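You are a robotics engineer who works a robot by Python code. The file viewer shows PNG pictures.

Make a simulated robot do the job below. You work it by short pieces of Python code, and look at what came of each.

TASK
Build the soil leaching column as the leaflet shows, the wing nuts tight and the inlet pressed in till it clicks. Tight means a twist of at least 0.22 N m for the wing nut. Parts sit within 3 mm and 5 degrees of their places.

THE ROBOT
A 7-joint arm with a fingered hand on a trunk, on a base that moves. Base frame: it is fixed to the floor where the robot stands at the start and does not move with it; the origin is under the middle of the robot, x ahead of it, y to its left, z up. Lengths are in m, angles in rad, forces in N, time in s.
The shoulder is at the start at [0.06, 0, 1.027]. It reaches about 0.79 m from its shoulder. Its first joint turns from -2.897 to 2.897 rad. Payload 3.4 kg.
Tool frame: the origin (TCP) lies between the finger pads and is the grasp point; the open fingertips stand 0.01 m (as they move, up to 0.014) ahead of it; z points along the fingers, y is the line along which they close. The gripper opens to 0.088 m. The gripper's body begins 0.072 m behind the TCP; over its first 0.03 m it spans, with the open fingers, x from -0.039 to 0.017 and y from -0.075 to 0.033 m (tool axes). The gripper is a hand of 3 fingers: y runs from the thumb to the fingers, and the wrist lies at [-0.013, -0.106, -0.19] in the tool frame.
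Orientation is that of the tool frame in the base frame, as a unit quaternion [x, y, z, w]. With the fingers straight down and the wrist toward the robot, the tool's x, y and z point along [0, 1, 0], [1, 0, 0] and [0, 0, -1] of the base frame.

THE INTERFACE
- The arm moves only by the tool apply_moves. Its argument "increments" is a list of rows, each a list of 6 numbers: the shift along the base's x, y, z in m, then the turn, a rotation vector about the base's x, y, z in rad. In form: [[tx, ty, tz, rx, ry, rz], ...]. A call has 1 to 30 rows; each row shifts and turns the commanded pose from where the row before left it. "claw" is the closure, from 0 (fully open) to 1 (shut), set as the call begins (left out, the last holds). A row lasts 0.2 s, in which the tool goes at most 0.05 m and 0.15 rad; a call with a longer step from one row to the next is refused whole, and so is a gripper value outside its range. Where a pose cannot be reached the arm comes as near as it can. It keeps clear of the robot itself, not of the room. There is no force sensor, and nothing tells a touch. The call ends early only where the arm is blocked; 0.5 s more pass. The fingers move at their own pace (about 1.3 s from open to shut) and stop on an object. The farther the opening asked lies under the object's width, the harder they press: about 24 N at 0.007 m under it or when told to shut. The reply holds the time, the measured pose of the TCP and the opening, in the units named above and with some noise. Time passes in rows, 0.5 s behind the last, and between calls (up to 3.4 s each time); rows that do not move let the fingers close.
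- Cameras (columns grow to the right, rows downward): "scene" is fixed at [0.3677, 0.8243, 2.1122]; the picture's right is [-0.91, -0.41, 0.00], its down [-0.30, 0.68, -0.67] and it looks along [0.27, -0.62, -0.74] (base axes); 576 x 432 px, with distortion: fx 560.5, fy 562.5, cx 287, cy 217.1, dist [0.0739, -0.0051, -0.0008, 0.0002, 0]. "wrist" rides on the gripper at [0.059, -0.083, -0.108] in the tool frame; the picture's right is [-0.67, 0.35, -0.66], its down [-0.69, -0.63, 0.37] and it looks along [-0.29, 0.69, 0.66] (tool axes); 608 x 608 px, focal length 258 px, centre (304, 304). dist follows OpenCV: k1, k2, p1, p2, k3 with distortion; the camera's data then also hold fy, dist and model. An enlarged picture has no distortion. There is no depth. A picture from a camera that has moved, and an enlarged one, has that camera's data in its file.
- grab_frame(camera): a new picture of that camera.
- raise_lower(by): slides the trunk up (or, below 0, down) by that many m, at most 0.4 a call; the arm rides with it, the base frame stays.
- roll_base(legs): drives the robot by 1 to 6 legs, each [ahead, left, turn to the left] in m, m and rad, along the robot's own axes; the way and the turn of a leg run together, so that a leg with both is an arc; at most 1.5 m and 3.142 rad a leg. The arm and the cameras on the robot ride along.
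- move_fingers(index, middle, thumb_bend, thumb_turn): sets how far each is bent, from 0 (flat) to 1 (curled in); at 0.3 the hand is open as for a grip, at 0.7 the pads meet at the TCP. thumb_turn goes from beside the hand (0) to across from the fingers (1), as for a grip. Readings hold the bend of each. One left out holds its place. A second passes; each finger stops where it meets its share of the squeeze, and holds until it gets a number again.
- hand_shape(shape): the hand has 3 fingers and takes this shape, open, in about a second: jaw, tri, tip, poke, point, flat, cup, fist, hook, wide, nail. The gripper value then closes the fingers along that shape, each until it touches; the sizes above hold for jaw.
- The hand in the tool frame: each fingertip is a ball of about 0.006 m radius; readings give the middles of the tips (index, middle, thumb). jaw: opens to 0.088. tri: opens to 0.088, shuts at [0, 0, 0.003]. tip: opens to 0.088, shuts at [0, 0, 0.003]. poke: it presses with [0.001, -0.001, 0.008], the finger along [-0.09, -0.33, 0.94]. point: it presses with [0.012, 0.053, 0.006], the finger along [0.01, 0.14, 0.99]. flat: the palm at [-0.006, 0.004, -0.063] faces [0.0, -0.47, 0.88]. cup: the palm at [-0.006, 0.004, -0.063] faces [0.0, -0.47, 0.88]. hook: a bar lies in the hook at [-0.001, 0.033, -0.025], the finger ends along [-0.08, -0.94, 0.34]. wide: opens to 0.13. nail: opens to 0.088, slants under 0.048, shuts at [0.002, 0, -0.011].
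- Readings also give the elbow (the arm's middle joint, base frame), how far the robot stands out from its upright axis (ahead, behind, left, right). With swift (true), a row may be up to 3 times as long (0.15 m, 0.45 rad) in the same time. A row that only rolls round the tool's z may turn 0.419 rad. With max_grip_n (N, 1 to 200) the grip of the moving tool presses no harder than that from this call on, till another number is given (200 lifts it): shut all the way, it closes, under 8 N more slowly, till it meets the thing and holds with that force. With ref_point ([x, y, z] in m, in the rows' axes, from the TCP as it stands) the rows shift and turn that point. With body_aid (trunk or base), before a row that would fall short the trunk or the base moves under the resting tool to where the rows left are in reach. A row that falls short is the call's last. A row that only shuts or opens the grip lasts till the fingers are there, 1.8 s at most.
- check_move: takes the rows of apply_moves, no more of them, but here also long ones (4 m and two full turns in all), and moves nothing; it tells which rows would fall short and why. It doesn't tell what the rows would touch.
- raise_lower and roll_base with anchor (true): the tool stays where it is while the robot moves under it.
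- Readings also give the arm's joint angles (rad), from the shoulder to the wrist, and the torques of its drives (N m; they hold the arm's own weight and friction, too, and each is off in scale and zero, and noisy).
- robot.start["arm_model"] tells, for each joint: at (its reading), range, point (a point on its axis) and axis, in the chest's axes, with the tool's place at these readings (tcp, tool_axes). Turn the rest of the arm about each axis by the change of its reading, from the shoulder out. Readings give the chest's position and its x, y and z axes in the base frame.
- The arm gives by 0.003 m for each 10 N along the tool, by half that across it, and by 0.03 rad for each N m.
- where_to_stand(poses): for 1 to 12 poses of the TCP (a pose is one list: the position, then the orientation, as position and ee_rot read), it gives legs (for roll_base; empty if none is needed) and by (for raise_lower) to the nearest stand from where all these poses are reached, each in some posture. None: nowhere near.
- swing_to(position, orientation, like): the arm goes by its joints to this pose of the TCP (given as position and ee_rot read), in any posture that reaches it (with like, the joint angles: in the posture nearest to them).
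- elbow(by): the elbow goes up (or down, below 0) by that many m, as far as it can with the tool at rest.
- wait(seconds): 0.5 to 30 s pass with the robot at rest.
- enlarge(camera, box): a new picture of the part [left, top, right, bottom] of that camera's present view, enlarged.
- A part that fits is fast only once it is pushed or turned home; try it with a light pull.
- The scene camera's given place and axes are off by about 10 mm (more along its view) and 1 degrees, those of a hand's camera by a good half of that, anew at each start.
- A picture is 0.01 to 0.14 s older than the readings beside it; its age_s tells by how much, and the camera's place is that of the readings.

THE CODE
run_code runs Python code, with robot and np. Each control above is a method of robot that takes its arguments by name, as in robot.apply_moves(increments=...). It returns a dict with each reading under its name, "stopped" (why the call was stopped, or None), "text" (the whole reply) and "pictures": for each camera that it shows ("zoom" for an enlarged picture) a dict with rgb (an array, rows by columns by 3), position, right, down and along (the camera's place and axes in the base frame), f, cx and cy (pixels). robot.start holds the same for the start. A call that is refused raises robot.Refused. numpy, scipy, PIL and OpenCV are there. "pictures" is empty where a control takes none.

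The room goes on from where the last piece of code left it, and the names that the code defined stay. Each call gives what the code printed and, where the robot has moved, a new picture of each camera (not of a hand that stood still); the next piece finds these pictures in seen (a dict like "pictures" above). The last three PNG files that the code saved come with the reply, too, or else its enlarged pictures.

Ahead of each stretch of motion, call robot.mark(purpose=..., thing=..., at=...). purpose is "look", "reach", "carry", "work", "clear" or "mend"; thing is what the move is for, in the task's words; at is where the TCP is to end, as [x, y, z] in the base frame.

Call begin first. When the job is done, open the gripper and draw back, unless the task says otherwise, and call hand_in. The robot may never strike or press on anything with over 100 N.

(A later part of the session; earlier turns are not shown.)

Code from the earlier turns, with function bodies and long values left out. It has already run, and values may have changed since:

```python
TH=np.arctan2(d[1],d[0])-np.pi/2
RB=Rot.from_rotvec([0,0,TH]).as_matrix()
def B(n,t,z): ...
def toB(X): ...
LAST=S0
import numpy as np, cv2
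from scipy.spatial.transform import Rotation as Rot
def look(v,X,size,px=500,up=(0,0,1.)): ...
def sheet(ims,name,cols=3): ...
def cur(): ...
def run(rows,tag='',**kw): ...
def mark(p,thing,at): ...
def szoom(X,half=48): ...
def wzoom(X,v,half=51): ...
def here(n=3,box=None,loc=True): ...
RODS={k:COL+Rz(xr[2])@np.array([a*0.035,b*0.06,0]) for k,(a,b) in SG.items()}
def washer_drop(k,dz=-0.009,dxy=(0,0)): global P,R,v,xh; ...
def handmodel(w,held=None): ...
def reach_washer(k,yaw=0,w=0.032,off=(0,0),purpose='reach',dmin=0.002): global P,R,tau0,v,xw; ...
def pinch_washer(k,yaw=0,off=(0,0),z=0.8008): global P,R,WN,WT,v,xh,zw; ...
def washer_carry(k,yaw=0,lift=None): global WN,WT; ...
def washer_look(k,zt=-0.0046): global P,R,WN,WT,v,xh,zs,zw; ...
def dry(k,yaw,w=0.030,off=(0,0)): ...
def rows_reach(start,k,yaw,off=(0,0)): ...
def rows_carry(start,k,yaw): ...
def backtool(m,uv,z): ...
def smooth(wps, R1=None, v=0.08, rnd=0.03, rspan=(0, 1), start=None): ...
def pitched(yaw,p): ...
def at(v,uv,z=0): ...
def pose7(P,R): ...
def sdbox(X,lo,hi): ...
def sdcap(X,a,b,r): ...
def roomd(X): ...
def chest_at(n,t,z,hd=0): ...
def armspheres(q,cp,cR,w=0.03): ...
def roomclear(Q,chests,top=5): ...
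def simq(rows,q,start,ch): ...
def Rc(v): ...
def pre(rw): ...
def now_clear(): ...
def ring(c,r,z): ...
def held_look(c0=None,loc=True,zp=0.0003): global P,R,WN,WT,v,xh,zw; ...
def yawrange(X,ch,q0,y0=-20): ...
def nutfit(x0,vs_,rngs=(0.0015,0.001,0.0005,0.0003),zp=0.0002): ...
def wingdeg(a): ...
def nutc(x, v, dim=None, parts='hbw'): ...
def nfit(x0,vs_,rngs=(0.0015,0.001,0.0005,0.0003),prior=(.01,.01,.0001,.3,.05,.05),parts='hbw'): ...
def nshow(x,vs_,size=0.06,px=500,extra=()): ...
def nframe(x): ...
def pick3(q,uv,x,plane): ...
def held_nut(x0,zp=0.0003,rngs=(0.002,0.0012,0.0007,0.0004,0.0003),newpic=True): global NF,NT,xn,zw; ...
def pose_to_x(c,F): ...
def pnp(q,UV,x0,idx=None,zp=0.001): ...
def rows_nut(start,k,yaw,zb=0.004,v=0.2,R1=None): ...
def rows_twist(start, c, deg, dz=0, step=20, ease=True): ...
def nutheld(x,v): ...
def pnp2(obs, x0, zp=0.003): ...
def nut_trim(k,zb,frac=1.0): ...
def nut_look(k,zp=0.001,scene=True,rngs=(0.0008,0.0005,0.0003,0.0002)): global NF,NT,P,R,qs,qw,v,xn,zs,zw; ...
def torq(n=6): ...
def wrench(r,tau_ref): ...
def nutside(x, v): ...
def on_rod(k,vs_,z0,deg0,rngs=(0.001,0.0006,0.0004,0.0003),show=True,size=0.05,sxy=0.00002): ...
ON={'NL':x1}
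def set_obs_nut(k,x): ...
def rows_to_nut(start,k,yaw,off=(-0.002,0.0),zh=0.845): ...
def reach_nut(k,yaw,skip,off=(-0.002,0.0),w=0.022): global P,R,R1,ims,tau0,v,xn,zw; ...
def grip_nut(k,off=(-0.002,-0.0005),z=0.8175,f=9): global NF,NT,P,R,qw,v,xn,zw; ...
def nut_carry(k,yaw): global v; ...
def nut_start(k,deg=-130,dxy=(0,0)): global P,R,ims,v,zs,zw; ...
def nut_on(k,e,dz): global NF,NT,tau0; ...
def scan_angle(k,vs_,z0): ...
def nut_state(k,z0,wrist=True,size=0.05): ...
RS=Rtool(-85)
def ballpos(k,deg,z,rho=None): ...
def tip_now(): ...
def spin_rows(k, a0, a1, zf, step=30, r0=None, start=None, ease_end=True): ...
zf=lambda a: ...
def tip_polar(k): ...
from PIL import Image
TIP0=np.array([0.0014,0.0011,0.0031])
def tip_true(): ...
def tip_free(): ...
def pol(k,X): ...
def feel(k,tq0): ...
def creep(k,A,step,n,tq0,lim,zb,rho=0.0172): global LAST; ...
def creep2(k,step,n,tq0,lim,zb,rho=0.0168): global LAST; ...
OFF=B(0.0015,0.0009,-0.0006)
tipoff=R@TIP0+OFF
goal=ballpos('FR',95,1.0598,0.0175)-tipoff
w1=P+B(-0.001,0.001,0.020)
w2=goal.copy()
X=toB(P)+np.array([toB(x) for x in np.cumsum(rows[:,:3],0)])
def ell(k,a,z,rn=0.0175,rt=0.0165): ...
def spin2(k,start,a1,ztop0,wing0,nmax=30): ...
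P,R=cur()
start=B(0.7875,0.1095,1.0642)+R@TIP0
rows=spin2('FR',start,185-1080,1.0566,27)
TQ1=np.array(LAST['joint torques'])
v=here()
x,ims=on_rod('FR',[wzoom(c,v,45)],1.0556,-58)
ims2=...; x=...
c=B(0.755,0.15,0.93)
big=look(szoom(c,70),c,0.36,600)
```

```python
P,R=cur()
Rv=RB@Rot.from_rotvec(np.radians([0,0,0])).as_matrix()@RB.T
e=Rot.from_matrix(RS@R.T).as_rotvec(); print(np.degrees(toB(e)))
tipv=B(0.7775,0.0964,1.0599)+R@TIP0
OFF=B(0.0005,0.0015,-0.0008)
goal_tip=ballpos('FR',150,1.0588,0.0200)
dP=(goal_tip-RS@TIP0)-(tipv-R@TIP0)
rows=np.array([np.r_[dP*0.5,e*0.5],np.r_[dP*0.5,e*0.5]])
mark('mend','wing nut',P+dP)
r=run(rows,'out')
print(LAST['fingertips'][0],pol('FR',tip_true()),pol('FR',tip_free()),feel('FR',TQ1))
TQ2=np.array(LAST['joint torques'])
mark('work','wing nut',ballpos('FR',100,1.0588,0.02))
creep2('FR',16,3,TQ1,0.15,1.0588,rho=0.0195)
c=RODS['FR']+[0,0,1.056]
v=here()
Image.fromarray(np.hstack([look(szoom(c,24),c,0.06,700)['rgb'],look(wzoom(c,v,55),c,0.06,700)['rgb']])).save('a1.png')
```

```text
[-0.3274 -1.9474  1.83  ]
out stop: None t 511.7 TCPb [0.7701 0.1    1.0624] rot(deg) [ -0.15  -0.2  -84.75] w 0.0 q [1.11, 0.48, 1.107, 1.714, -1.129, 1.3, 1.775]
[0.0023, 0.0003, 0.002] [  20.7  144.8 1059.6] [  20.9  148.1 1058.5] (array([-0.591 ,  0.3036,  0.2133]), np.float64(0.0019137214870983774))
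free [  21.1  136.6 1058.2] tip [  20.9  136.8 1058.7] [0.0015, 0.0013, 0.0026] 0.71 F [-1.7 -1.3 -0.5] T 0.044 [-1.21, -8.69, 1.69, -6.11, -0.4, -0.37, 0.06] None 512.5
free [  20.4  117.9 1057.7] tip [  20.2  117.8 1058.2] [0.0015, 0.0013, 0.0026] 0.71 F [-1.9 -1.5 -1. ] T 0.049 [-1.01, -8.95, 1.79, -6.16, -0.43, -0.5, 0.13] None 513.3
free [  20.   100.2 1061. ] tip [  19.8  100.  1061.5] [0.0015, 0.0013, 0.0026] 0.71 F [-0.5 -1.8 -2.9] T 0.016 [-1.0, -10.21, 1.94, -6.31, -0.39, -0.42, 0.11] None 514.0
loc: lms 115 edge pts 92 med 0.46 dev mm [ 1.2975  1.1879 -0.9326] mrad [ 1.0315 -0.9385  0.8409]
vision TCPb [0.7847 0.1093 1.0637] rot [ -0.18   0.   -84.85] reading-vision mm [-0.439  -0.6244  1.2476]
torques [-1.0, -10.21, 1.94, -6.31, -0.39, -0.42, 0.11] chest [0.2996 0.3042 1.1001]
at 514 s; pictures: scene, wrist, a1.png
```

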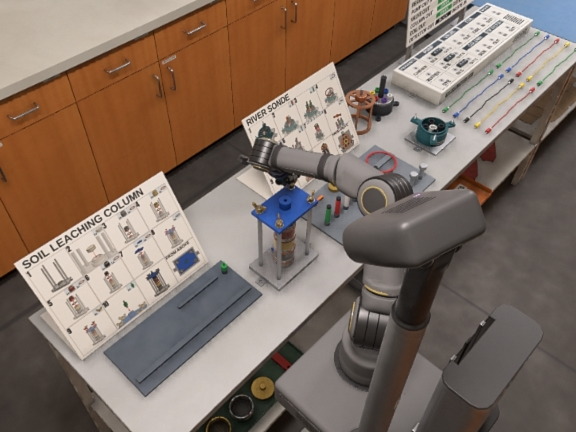

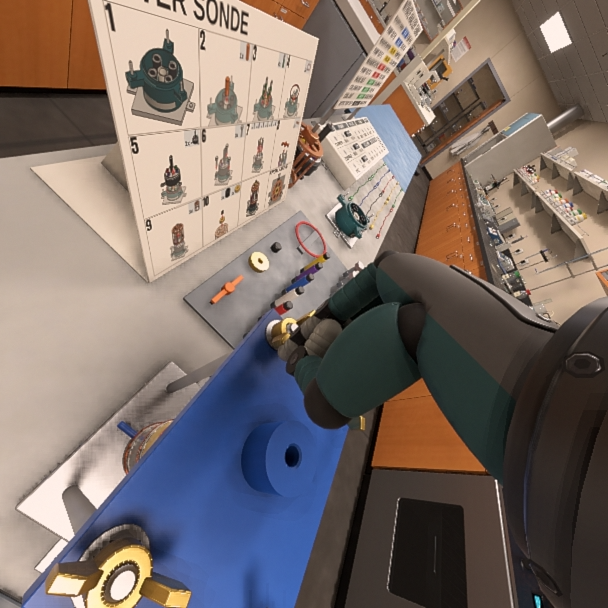

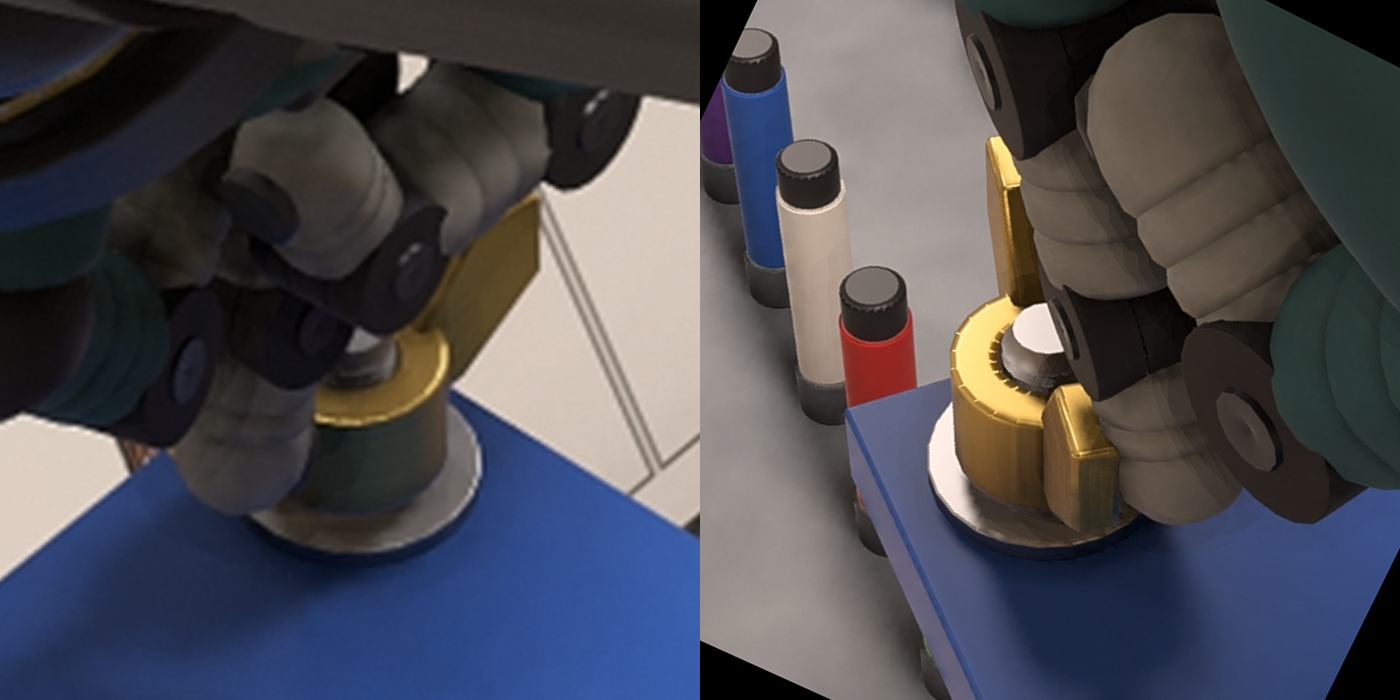

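```python
def spin3(k,start,a1,ztop0,wing0,step=23,rn=0.0200,rt=0.0195):
    a0=pol(k,start)[1]
    while a0<wing0: a0+=360
    n=int(np.ceil((a0-a1)/step))+1; wg=np.ones(n); wg[0]=0.8; wg[-1]=0.5
    an=a0+(a1-a0)*np.cumsum(wg)/wg.sum()
    pts=[start]+[ell(k,a,ztop0+0.003+min(0,a-wing0-23)/360*0.00125,rn,rt) for a in an]
    d=np.diff(np.array(pts),axis=0); print('a0',a0,'step',(a0-a1)/wg.sum(),n)
    return np.c_[d,np.zeros((len(d),3))]
P,R=cur()
start=B(0.7847,0.1093,1.0637)+R@TIP0; print(pol('FR',start))
rows=spin3('FR',start,-538,1.0553,77)
mark('work','wing nut',P+rows[:,:3].sum(0))
r=run(rows,'spinFR2')
print(LAST['fingertips'][0],pol('FR',tip_true()),pol('FR',tip_free()),feel('FR',TQ1))
v=here()
ims=nut_state('FR',1.0532)
sheet(ims,'a1')
```

```text
[  19.2  100.9 1060.6]
a0 100.9 step 22.57597173144876 29
spinFR2 stop: None t 520.4 TCPb [0.7691 0.0884 1.0597] rot(deg) [ -0.25  -0.13 -84.75] w 0.0 q [1.124, 0.494, 1.094, 1.707, -1.145, 1.283, 1.759]
[0.0015, 0.0013, 0.0026] [  18.6 -177.6 1056.3] [  18.7 -178.2 1055.8] (array([-0.5445, -0.0441,  0.089 ]), np.float64(0.0003912068492174939))
loc: lms 114 edge pts 46 med 0.34 dev mm [ 0.6579  0.0679 -0.451 ] mrad [ 0.1137  0.3511 -0.1174]
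vision TCPb [0.7698 0.0888 1.0584] rot [ -0.17  -0.06 -84.81] reading-vision mm [-0.6819 -0.4484  1.2614]
torques [0.24, -8.63, 1.38, -5.9, -0.34, -0.01, 0.0] chest [0.2989 0.3034 1.1003]
  fit n 274 inl 0.52 med mm 0.137
FR top z 1.0539 wing 53.2 xy mm [-0.23 -0.07]
at 520 s; pictures: scene, wrist, a1.png
```

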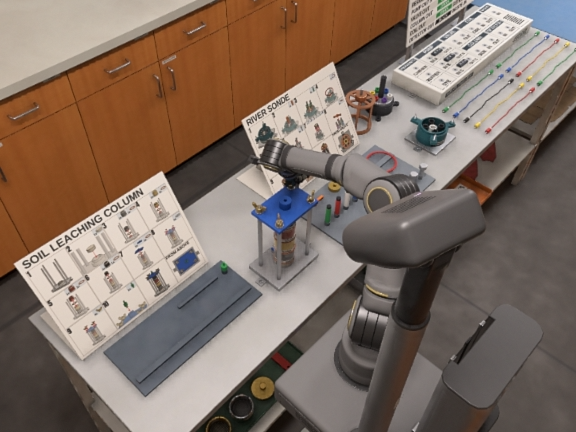

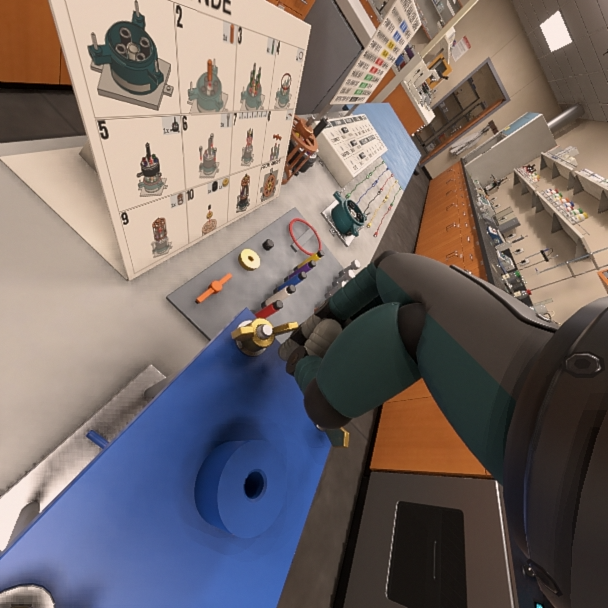

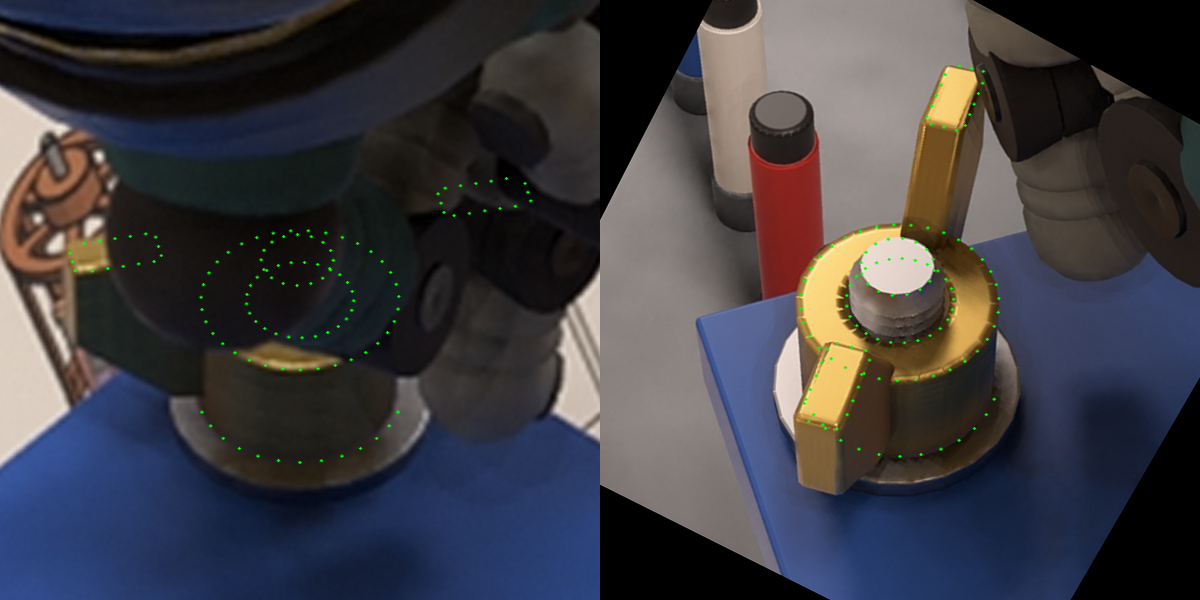

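```python
P,R=cur()
start=B(0.7698,0.0888,1.0584)+R@TIP0; print(pol('FR',start))
rows=spin3('FR',start,-3,1.0536,53,step=24,rn=0.0185,rt=0.018)
mark('work','wing nut',P+rows[:,:3].sum(0))
r=run(rows,'spinFR3')
print(LAST['fingertips'][0],pol('FR',tip_true()),pol('FR',tip_free()),feel('FR',TQ1))
v=here()
ims=nut_state('FR',1.0532)
sheet(ims,'a1')
```

```text
[  18.6 -174.9 1055.3]
a0 185.1 step 22.662650602409634 9
spinFR3 stop: None t 522.8 TCPb [0.8059 0.0895 1.0598] rot(deg) [ -0.18  -0.03 -84.75] w 0.0 q [0.967, 0.625, 1.035, 1.52, -1.21, 1.372, 1.742]
[0.0014, -0.0019, 0.002] [  18.1   11.2 1057. ] [  18.     1.6 1055.9] (array([ 1.6404,  1.384 , -3.9674]), np.float64(0.01882626194199019))
loc: lms 112 edge pts 79 med 0.45 dev mm [1.6561 0.9152 0.3053] mrad [1.2525 0.3434 0.5309]
vision TCPb [0.8065 0.0905 1.0598] rot [ -0.19   0.01 -84.81] reading-vision mm [-0.6303 -0.9891  0.0024]
torques [2.42, -11.91, 1.26, -5.57, -0.7, 0.04, 0.09] chest [0.2996 0.3029 1.0995]
  fit n 262 inl 0.42 med mm 0.19
FR top z 1.0539 wing -23.1 xy mm [-0.01  0.09]
at 523 s; pictures: scene, wrist, a1.png
```

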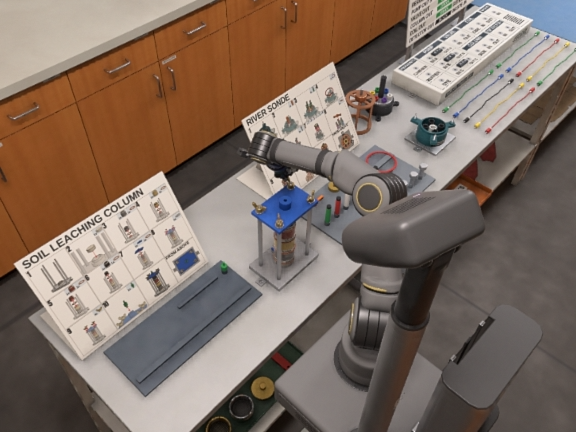

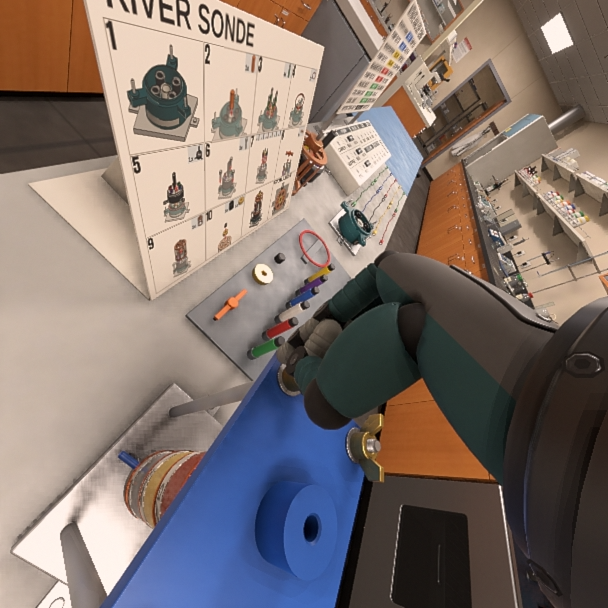

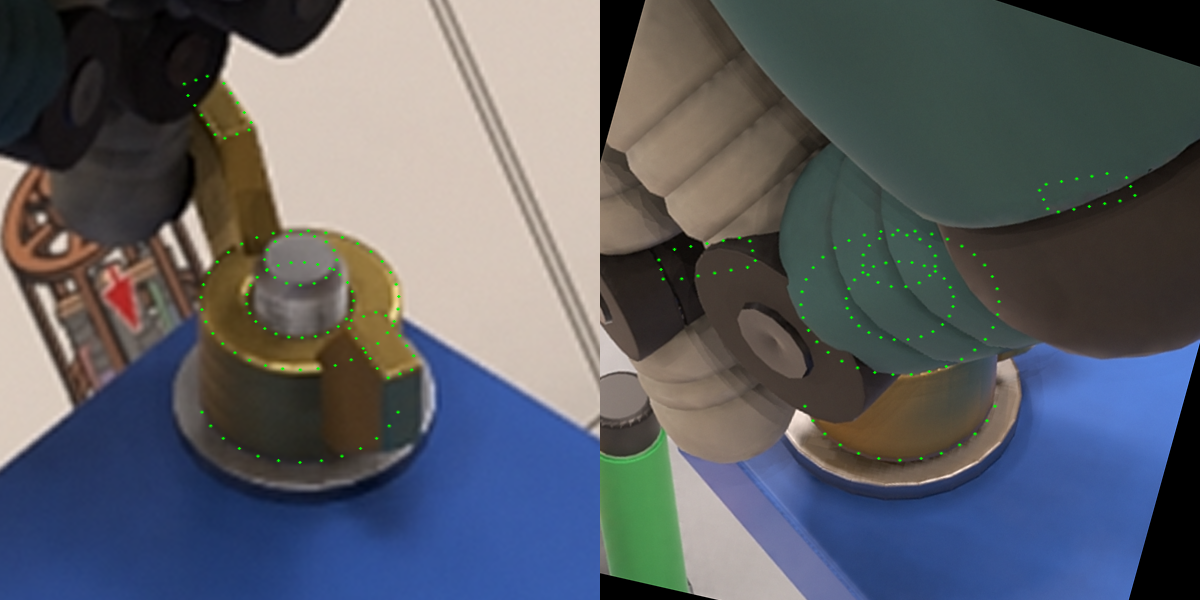

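```python
def ell(k,a,z,rn=0.019,rt=0.018): return RODS[k]+B(0.0003+rn*np.cos(np.radians(a)),0.0011+rt*np.sin(np.radians(a)),z)
P,R=cur()
start=B(0.8065,0.0905,1.0598)+R@TIP0; print(pol('FR',start))
rows=spin3('FR',start,-176,1.0537,-23,step=24,rn=0.0188,rt=0.0178)
mark('work','wing nut',P+rows[:,:3].sum(0))
r=run(rows,'spinFR4')
print(LAST['fingertips'][0],pol('FR',tip_true()),pol('FR',tip_free()),feel('FR',TQ1))
v=here()
ims=nut_state('FR',1.0532)
sheet(ims,'a1')
```

```text
[  18.2    0.2 1056.7]
a0 0.2 step 21.2289156626506 9
spinFR4 stop: None t 525.1 TCPb [0.7686 0.0876 1.0601] rot(deg) [ -0.07  -0.1  -84.87] w 0.0 q [1.133, 0.497, 1.108, 1.707, -1.15, 1.292, 1.761]
[0.0018, 0.0018, 0.0031] [  18.9 -173.8 1056.2] [  19.3 -175.9 1056.2] (array([ 0.735 , -1.6859, -0.2434]), np.float64(0.033103019486475344))
loc: lms 114 edge pts 47 med 0.37 dev mm [0.8819 1.3472 1.3644] mrad [ 0.2375 -0.6254  0.2676]
vision TCPb [0.7696 0.0886 1.0595] rot [ -0.19  -0.03 -84.89] reading-vision mm [-0.9797 -1.0704  0.6165]
torques [-1.31, -9.24, 2.02, -5.32, -0.05, -0.03, -0.02] chest [0.2997 0.3041 1.101 ]
  fit n 242 inl 0.55 med mm 0.128
FR top z 1.0530 wing 1.1 xy mm [-0.01  0.03]
at 525 s; pictures: scene, wrist, a1.png
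```

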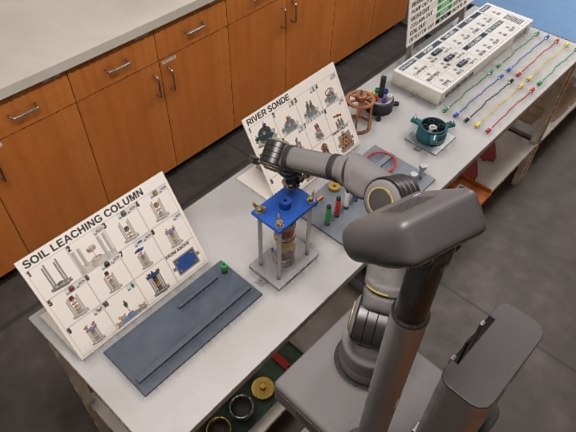

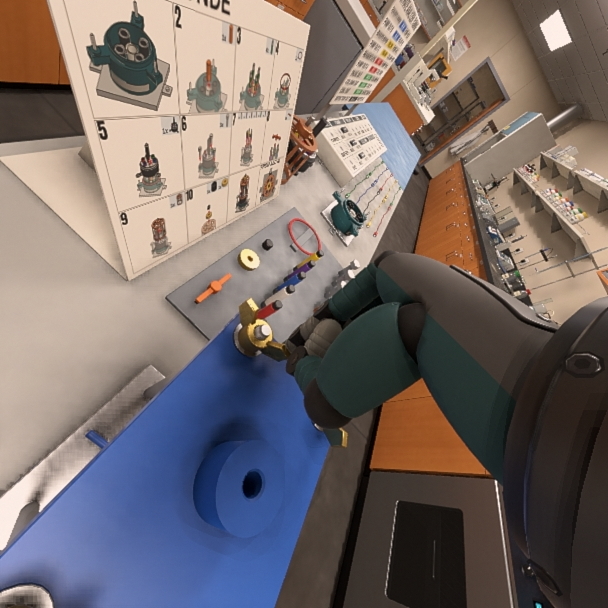

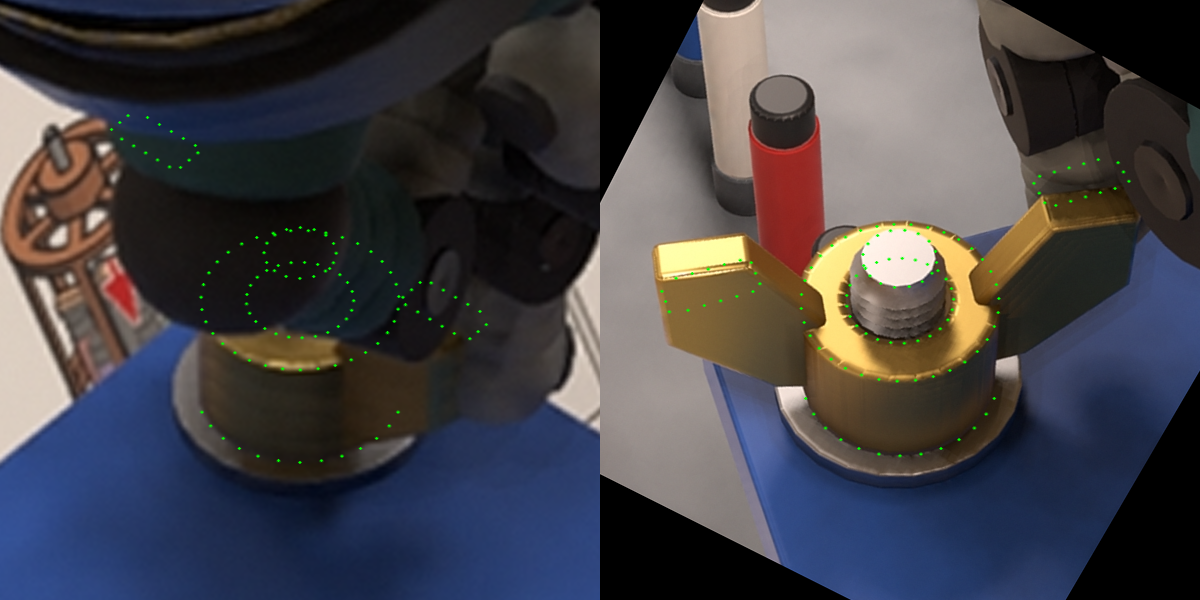

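```python
x,ims=on_rod('FR',[wzoom(RODS['FR']+[0,0,1.053],v,45)],1.0530,-12); ON['FR']=x; set_obs_nut('FR',x)
P,R=cur()
OFF=B(0.0008,0.0010,-0.0006)
tipoff=R@TIP0+OFF
goal=ell('FL',-95,1.0592,0.0188,0.0178)-tipoff
w1=P+B(0,-0.001,0.0205); w2=goal.copy(); w2[2]=w1[2]
rows=smooth([w1,w2,goal],v=0.09,rnd=0.010)
rows=np.r_[rows,np.zeros((1,6))]
X=toB(P)+np.array([toB(x) for x in np.cumsum(rows[:,:3],0)]); print(X.round(4))
print(robot.check_move(increments=rows.tolist())['text'][:30])
mark('reach','wing nut',goal)
r=run(rows,'toFL')
print(LAST['fingertips'],LAST['bend'],pol('FL',tip_true()),pol('FL',tip_free()))
v=here()
c=RODS['FL']+[0,0,1.056]
Image.fromarray(np.hstack([look(szoom(c,24),c,0.06,700)['rgb'],look(wzoom(c,v,55),c,0.06,700)['rgb']])).save('a1.png')
```

```text
fit n 180 inl 0.61 med mm 0.104
FR top z 1.0530 wing -9.2 xy mm [-0.05 -0.01]
[[0.7696 0.0884 1.0637]
 [0.7696 0.0882 1.0722]
 [0.771  0.0966 1.0799]
 [0.7737 0.1134 1.08  ]
 [0.7764 0.1302 1.08  ]
 [0.7791 0.1471 1.08  ]
 [0.7818 0.1639 1.08  ]
 [0.7845 0.1807 1.08  ]
 [0.7863 0.1917 1.0755]
 [0.7864 0.1928 1.0672]
 [0.7864 0.1928 1.0629]
 [0.7864 0.1928 1.0629]]
every row is in reach
fingerti
toFL stop: None t 527.6 TCPb [0.7863 0.1929 1.0634] rot(deg) [ -0.07  -0.1  -84.87] w 0.0 q [0.878, 0.511, 1.133, 1.689, -1.115, 1.466, 1.955]
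[[0.0021, 0.0003, 0.0027], [-0.0073, -0.0029, -0.0392], [0.0049, -0.0027, -0.0341]] [0.71, 0.93, 1.0, 1.0] [  15.7  -93.2 1060.1] [  16.7  -95.2 1059.7]
loc: lms 110 edge pts 138 med 0.32 dev mm [1.6599 0.0256 0.1137] mrad [-0.0317 -1.2632 -1.6429]
vision TCPb [0.7864 0.1942 1.0638] rot [ -0.21  -0.04 -84.84] reading-vision mm [-0.1551 -1.3309 -0.371 ]
torques [-0.15, -8.84, 1.4, -5.08, -0.36, -0.06, 0.09] chest [0.2985 0.3055 1.1003]
at 528 s; pictures: scene, wrist, a1.png
```

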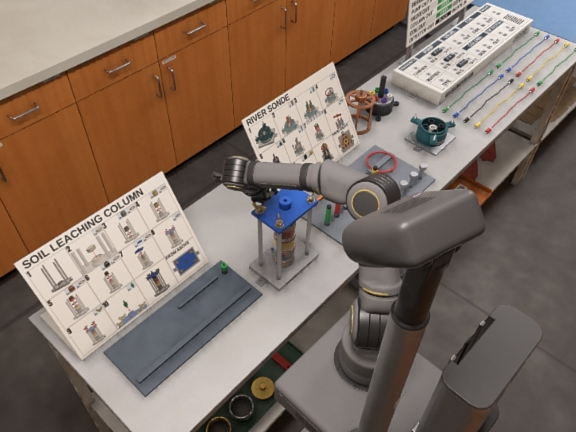

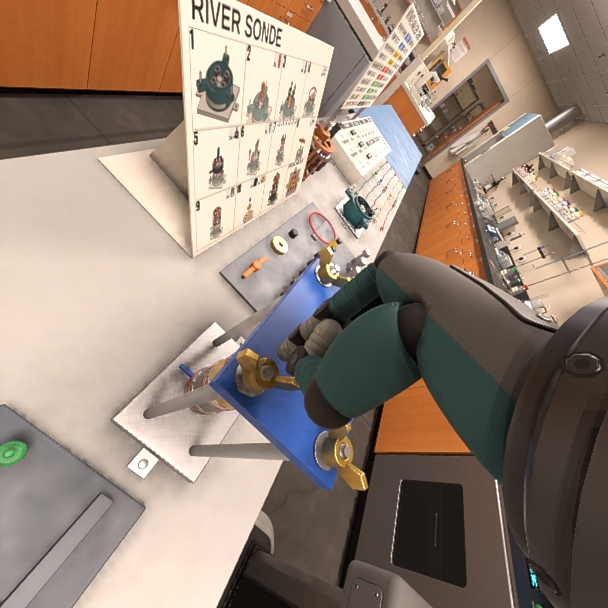

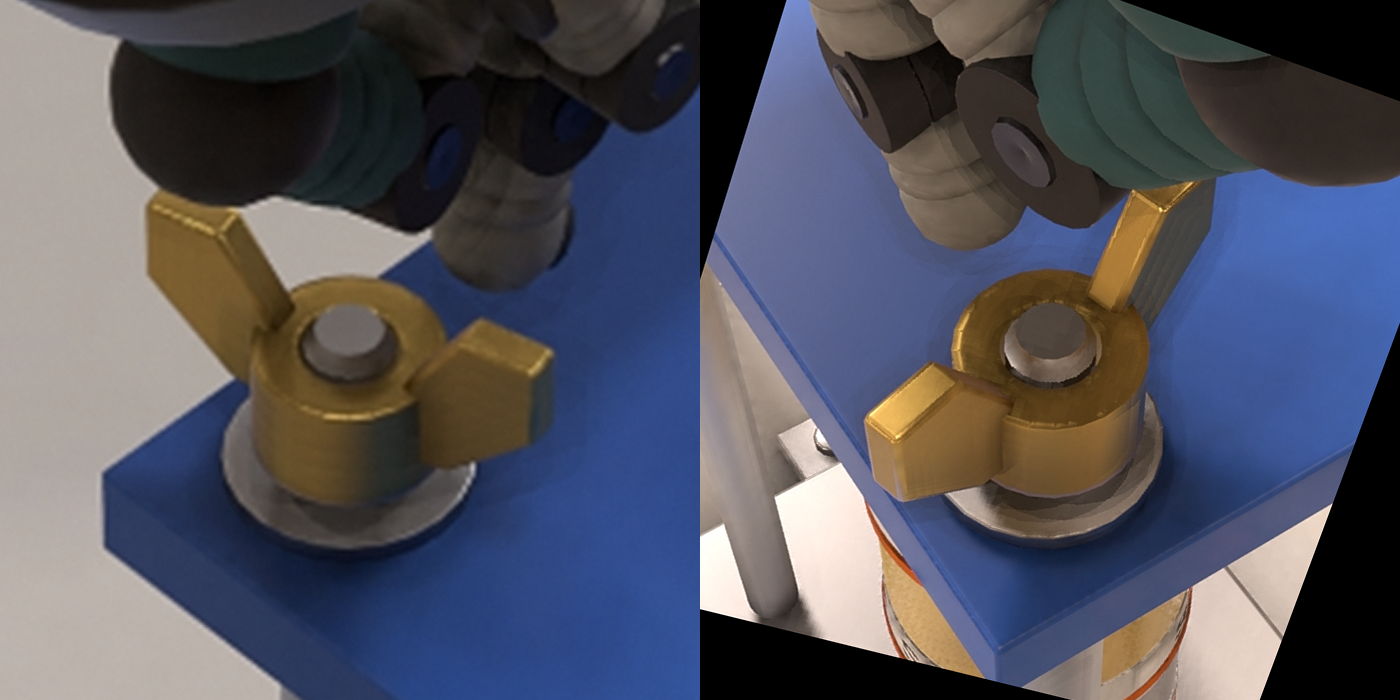

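```python
P,R=cur()
start=B(0.7865,0.1941,1.0635)+R@TIP0; print(pol('FL',start))
rows=spin3('FL',start,-410,1.0563,195,step=24,rn=0.0188,rt=0.0178)
TQ1=np.array(LAST['joint torques'])
mark('work','wing nut',P+rows[:,:3].sum(0))
r=run(rows,'spinFL1')
print(LAST['fingertips'][0],pol('FL',tip_true()),pol('FL',tip_free()),feel('FL',TQ1))
v=here()
ims=nut_state('FL',1.0542)
sheet(ims,'a1')
```

```text
[  16.5  -97.2 1060.4]
a0 262.8 step 22.962457337883958 30
spinFL1 stop: None t 534.2 TCPb [0.8002 0.1963 1.058 ] rot(deg) [ -0.15  -0.2  -84.75] w 0.0 q [0.806, 0.574, 1.096, 1.625, -1.154, 1.492, 1.965]
[0.0018, 0.0005, 0.0037] [  17.9  -44.4 1053.7] [  18.1  -46.6 1054.3] (array([ 1.6262,  0.278 , -3.1759]), np.float64(0.023859740368506778))
loc: lms 111 edge pts 152 med 0.3 dev mm [ 0.5812 -0.1636  1.3853] mrad [ 0.6076 -1.0367 -1.6071]
vision TCPb [0.8015 0.1981 1.0579] rot [ -0.21   0.01 -84.81] reading-vision mm [-1.316  -1.7457  0.0717]
torques [0.97, -10.67, 1.61, -5.53, -0.25, 0.13, -0.02] chest [0.2988 0.3055 1.1003]
  fit n 350 inl 0.5 med mm 0.149
FL top z 1.0550 wing -65.1 xy mm [-0.03  0.07]
at 534 s; pictures: scene, wrist, a1.png
```

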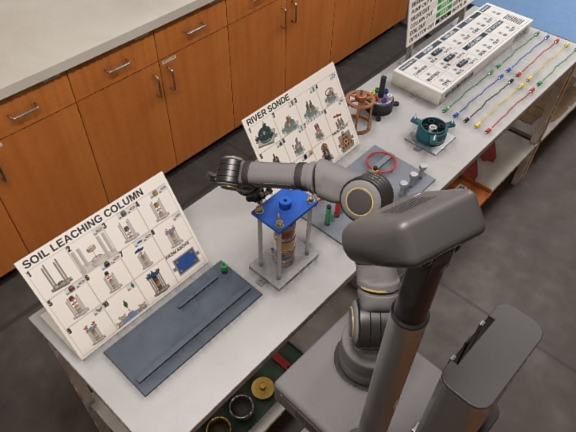

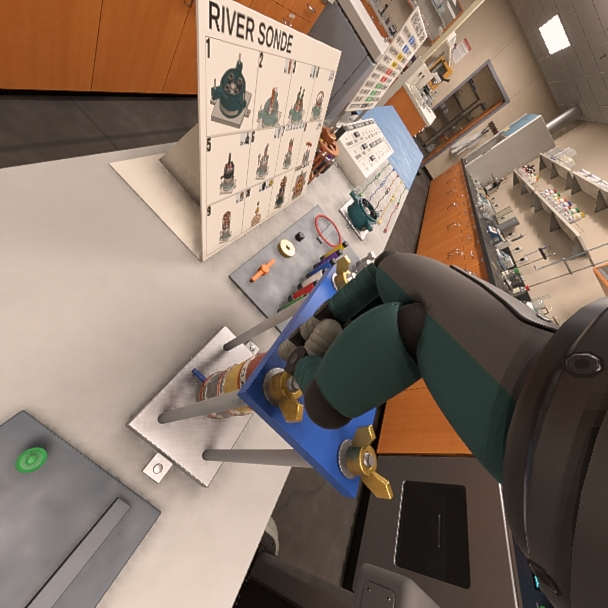

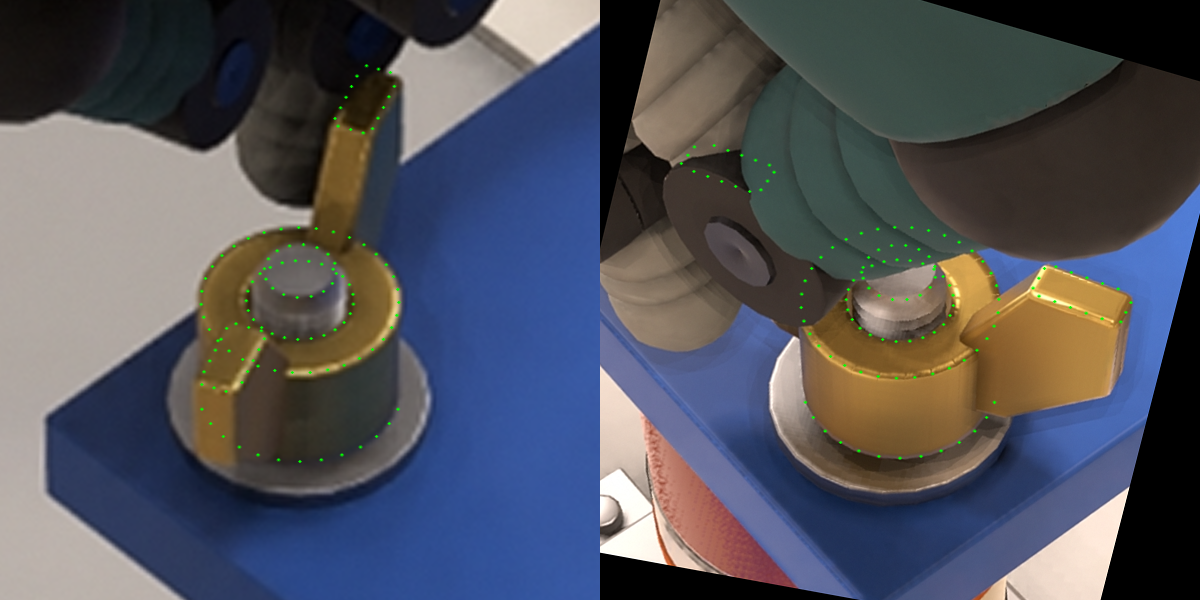

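```python
P,R=cur()
start=B(0.8012,0.1978,1.0579)+R@TIP0; print(pol('FL',start))
rows=spin3('FL',start,-540,1.0548-0.0012,-65,step=24,rn=0.0186,rt=0.0176)
mark('work','wing nut',P+rows[:,:3].sum(0))
r=run(rows,'spinFL2')
print(LAST['fingertips'][0],pol('FL',tip_true()),pol('FL',tip_free()),feel('FL',TQ1))
v=here()
ims=nut_state('FL',1.0533)
sheet(ims,'a1')
```

```text
[  17.9  -45.1 1054.8]
a0 -45.1 step 23.234741784037556 22
spinFL2 stop: None t 539.2 TCPb [0.7695 0.2101 1.0582] rot(deg) [ -0.15  -0.2  -84.75] w 0.0 q [0.902, 0.454, 1.162, 1.78, -1.073, 1.44, 2.007]
[0.0005, 0.0042, 0.0038] [  19.  -172.5 1053.8] [  18.3  177.9 1054.5] (array([ 0.3688, -1.7226,  1.4563]), np.float64(0.03341112044962749))
loc: lms 111 edge pts 129 med 0.4 dev mm [1.1494 1.1621 0.1303] mrad [-0.1541  0.1806  0.3245]
vision TCPb [0.77   0.2102 1.0572] rot [ -0.29  -0.04 -84.85] reading-vision mm [-0.471  -0.0168  0.9992]
torques [-1.11, -8.04, 2.03, -4.87, 0.03, -0.14, 0.04] chest [0.2987 0.3051 1.1005]
  fit n 257 inl 0.46 med mm 0.168
FL top z 1.0530 wing -8.3 xy mm [-0. -0.]
at 540 s; pictures: scene, wrist, a1.png
```

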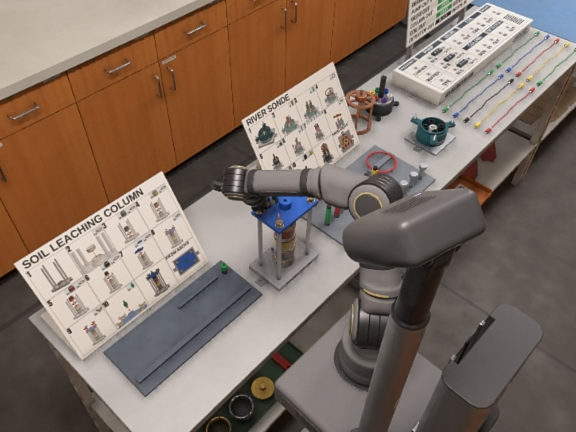

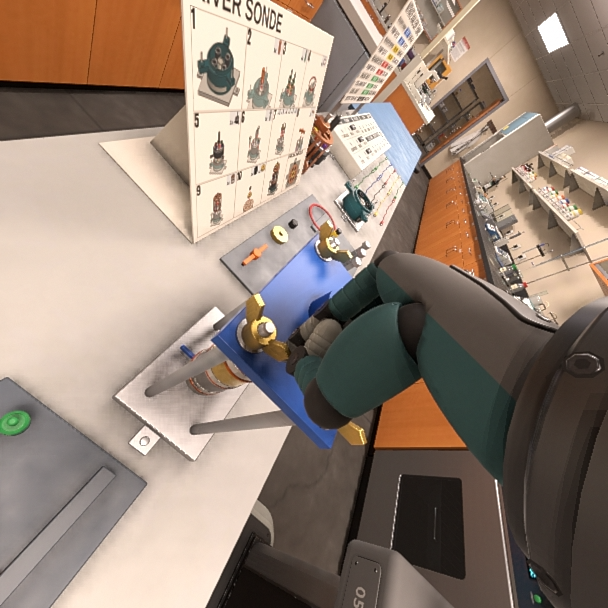

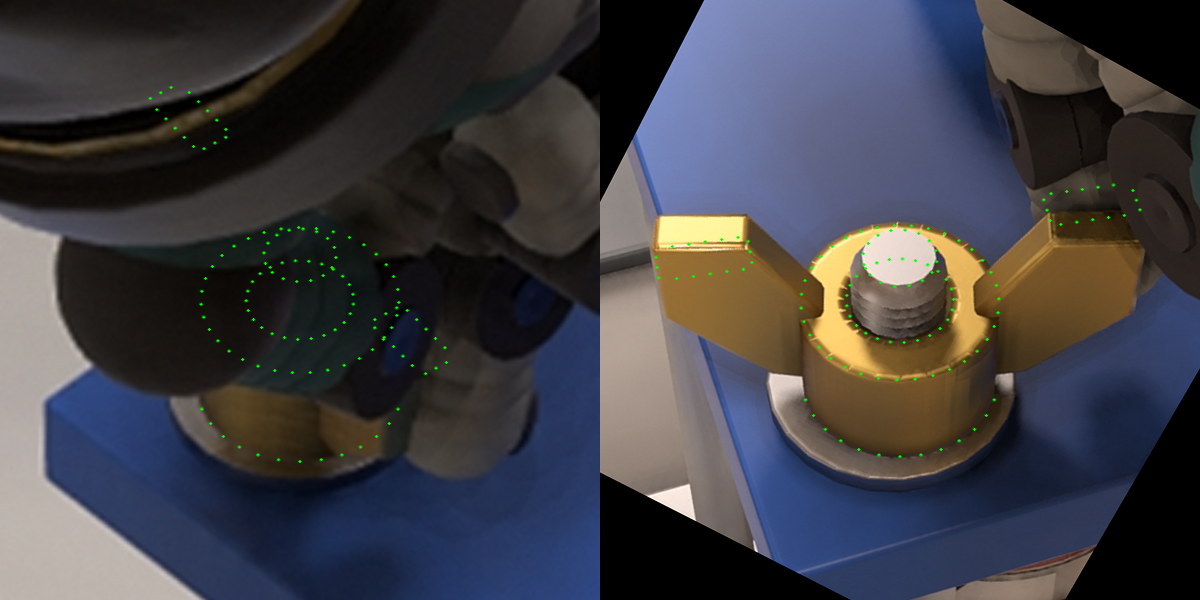

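```python
x,ims=on_rod('FL',[wzoom(RODS['FL']+[0,0,1.053],v,45)],1.0530,-18); ON['FL']=x; set_obs_nut('FL',x)
P,R=cur()
tipoff=R@TIP0+OFF
goal=ell('NL',35,1.0582,0.0186,0.0176)-tipoff
w1=P+B(-0.001,-0.0015,0.0215); w2=goal.copy(); w2[2]=w1[2]
rows=smooth([w1,w2,goal],v=0.08,rnd=0.008)
rows=np.r_[rows,np.zeros((1,6))]
X=toB(P)+np.array([toB(x) for x in np.cumsum(rows[:,:3],0)]); print(X.round(4))
print(robot.check_move(increments=rows.tolist())['text'][:30])
mark('reach','wing nut',goal)
r=run(rows,'toNL')
print(LAST['fingertips'],LAST['bend'],pol('NL',tip_true()),pol('NL',tip_free()))
v=here()
c=RODS['NL']+[0,0,1.056]
Image.fromarray(np.hstack([look(szoom(c,24),c,0.06,700)['rgb'],look(wzoom(c,v,55),c,0.06,700)['rgb']])).save('a1.png')
```

```text
fit n 183 inl 0.61 med mm 0.117
FL top z 1.0531 wing -18.0 xy mm [-0.01  0.  ]
[[0.7698 0.2099 1.0607]
 [0.7695 0.2094 1.0677]
 [0.7665 0.2096 1.0773]
 [0.7535 0.2139 1.0787]
 [0.7402 0.2185 1.0787]
 [0.7334 0.2208 1.0724]
 [0.7333 0.2208 1.0654]
 [0.7333 0.2208 1.0619]
 [0.7333 0.2208 1.0619]]
every row is in reach
fingerti
toNL stop: None t 542.0 TCPb [0.7329 0.2224 1.0628] rot(deg) [ -0.15  -0.2  -84.75] w 0.0 q [1.084, 0.272, 1.3, 1.932, -0.935, 1.363, 1.993]
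[[0.0015, 0.0013, 0.0028], [-0.0073, -0.0029, -0.0392], [0.0049, -0.0027, -0.0341]] [0.71, 0.93, 1.0, 1.0] [  19.8   39.6 1059.4] [  19.9   40.3 1059.1]
loc: lms 112 edge pts 99 med 0.27 dev mm [0.7353 1.107  1.1067] mrad [ 0.7247  0.8308 -0.4377]
vision TCPb [0.7335 0.2229 1.0627] rot [ -0.24  -0.03 -84.82] reading-vision mm [-0.6055 -0.456   0.1003]
torques [-0.38, -5.05, 0.58, -5.43, -0.39, -0.01, 0.09] chest [0.2984 0.3056 1.1001]
at 542 s; pictures: scene, wrist, a1.png
```

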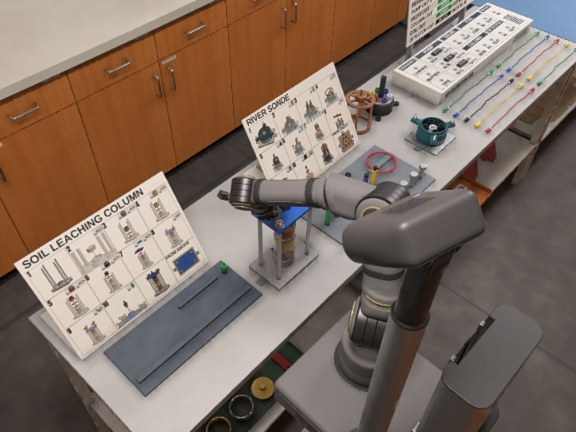

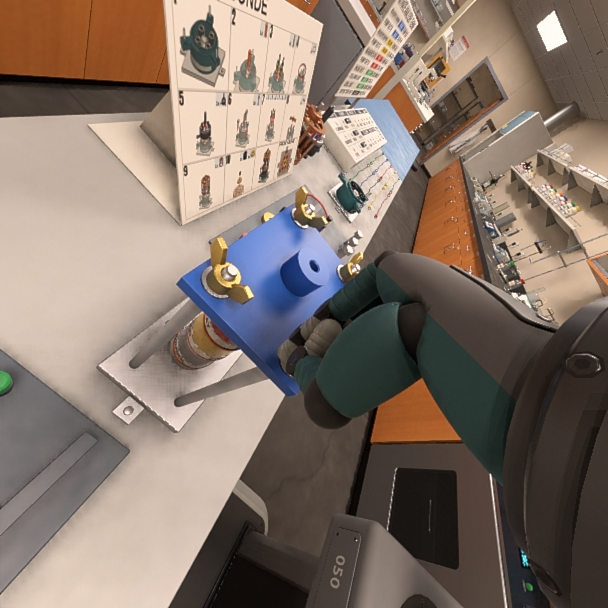

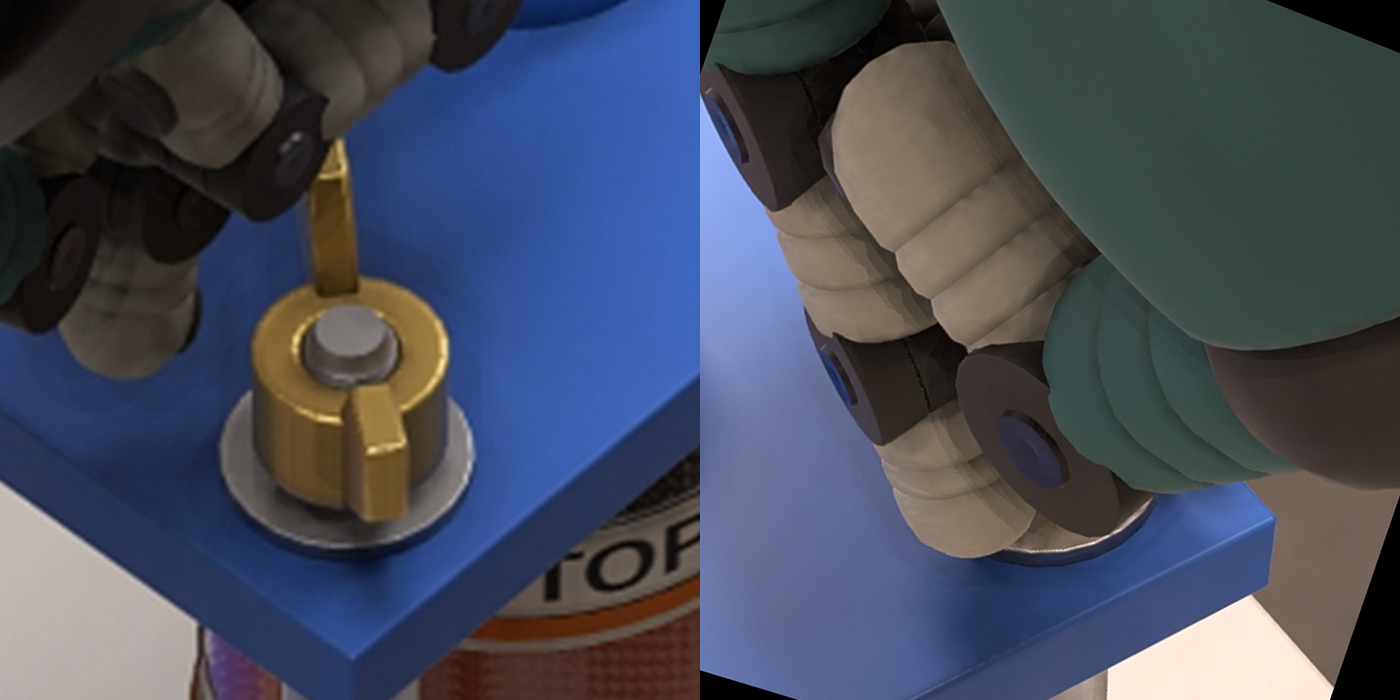

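```python
P,R=cur()
start=B(0.7336,0.2226,1.0624)+R@TIP0; print(pol('NL',start))
rows=spin3('NL',start,-540,1.0561-0.001,-38,step=24,rn=0.0186,rt=0.0176)
TQ1=np.array(LAST['joint torques'])
mark('work','wing nut',P+rows[:,:3].sum(0))
r=run(rows,'spinNL1')
print(LAST['fingertips'][0],pol('NL',tip_true()),pol('NL',tip_free()),feel('NL',TQ1))
v=here()
ims=nut_state('NL',1.0544)
sheet(ims,'a1')
```

```text
[  19.2   38.6 1059.3]
a0 38.6 step 22.869565217391305 26
spinNL1 stop: None t 547.8 TCPb [0.6984 0.2105 1.0595] rot(deg) [ -0.07  -0.1  -84.87] w 0.0 q [1.398, -0.188, 1.375, 2.079, -0.527, 1.07, 1.691]
[0.0012, 0.0059, 0.0043] [  19.5 -168.5 1054.6] [  19.4  177.3 1055.8] (array([-7.2687, -2.351 ,  3.4223]), np.float64(0.016638905160985394))
loc: lms 107 edge pts 91 med 0.33 dev mm [ 1.137   0.3522 -0.2393] mrad [-0.5015 -1.7335 -0.4444]
vision TCPb [0.7001 0.2109 1.0599] rot [ -0.2    0.04 -84.83] reading-vision mm [-1.6672 -0.3841 -0.3658]
torques [-0.08, -0.06, -0.48, -6.11, -0.12, -0.08, 0.06] chest [0.2983 0.3055 1.1002]
  fit n 273 inl 0.44 med mm 0.172
NL top z 1.0540 wing -25.3 xy mm [-0.17 -0.66]
at 549 s; pictures: scene, wrist, a1.png
```

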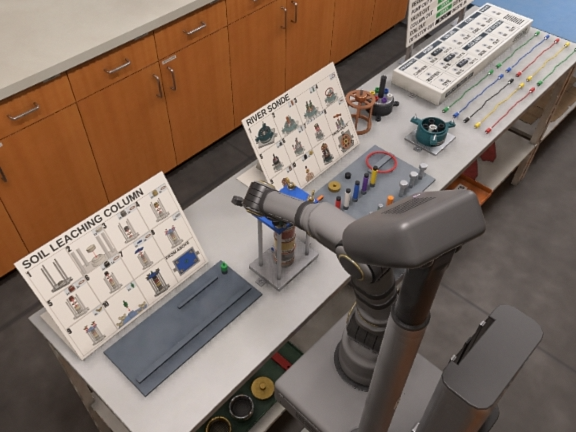

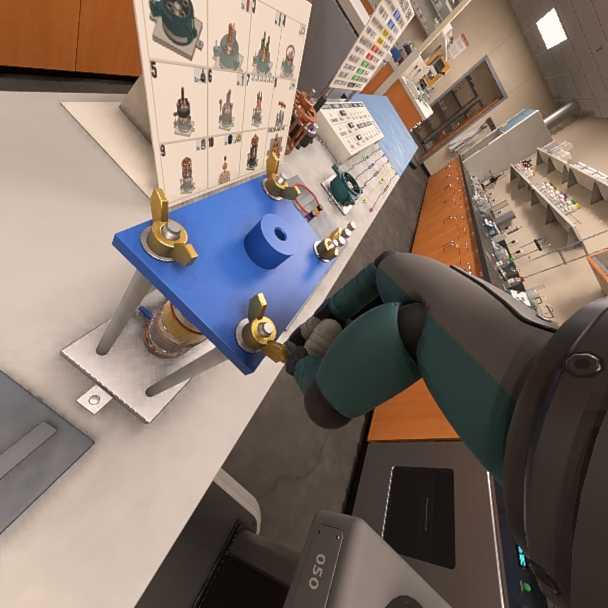

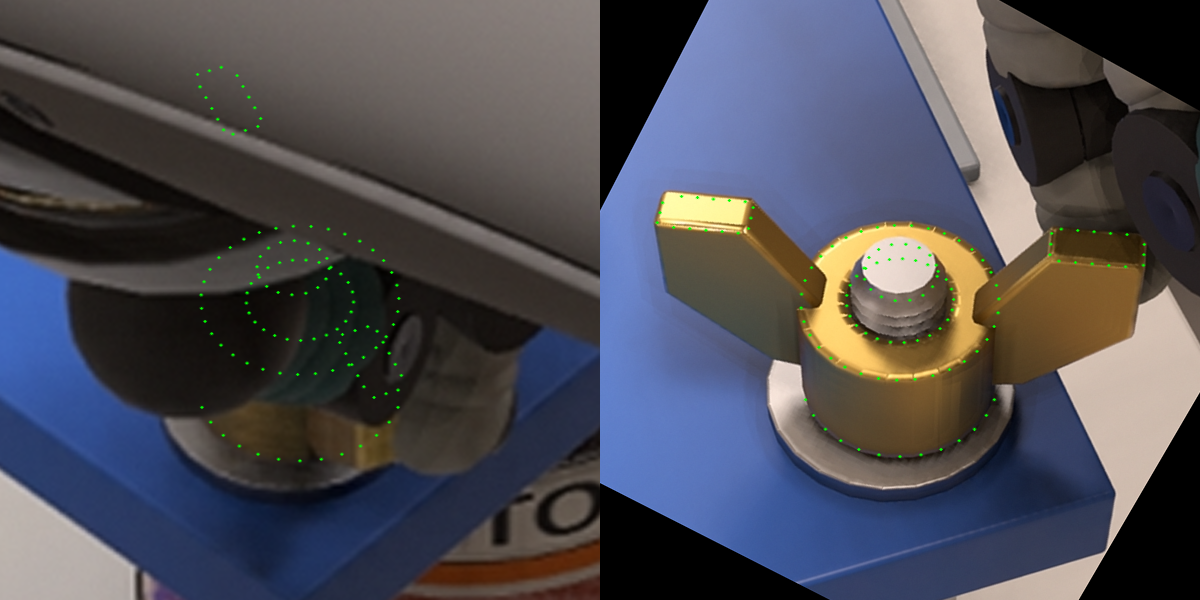

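```python
P,R=cur()
start=B(0.6998,0.2113,1.0596)+R@TIP0; print(pol('NL',start))
rows=spin3('NL',start,-180,1.0543-0.001,155,step=24,rn=0.0186,rt=0.0176)
TQ1=np.array(LAST['joint torques'])
mark('work','wing nut',P+rows[:,:3].sum(0))
r=run(rows,'spinNL2')
print(LAST['fingertips'][0],pol('NL',tip_true()),pol('NL',tip_free()),feel('NL',TQ1))
v=here()
x,ims=on_rod('NL',[wzoom(RODS['NL']+[0,0,1.053],v,45)],1.0530,-23,sxy=0.0003); ON['NL']=x; set_obs_nut('NL',x)
sheet(ims,'a1')
```

```text
[  18.8  177.8 1056.5]
a0 177.8 step 23.38562091503268 16
spinNL2 stop: None t 552.5 TCPb [0.6983 0.2088 1.0583] rot(deg) [  0.23  -0.32 -84.87] w 0.0 q [1.382, -0.171, 1.363, 2.082, -0.545, 1.07, 1.707]
[0.0006, 0.0051, 0.0037] [  20.5 -166.2 1054. ] [  19.5 -177.6 1054.6] (array([ 0.1702, -0.2468, -0.0734]), np.float64(0.005750146294866686))
loc: lms 105 edge pts 92 med 0.45 dev mm [0.537  0.5641 1.5275] mrad [-0.1664 -0.843   0.5279]
vision TCPb [0.7009 0.2101 1.0583] rot [  0.21  -0.03 -84.9 ] reading-vision mm [-2.5984 -1.3514 -0.0208]
torques [-0.25, -0.39, -0.32, -5.78, -0.1, -0.18, 0.06] chest [0.2997 0.3035 1.1003]
  fit n 178 inl 0.62 med mm 0.107
NL top z 1.0524 wing -17.9 xy mm [ 0.11 -0.72]
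at 554 s; pictures: scene, wrist, a1.png
```

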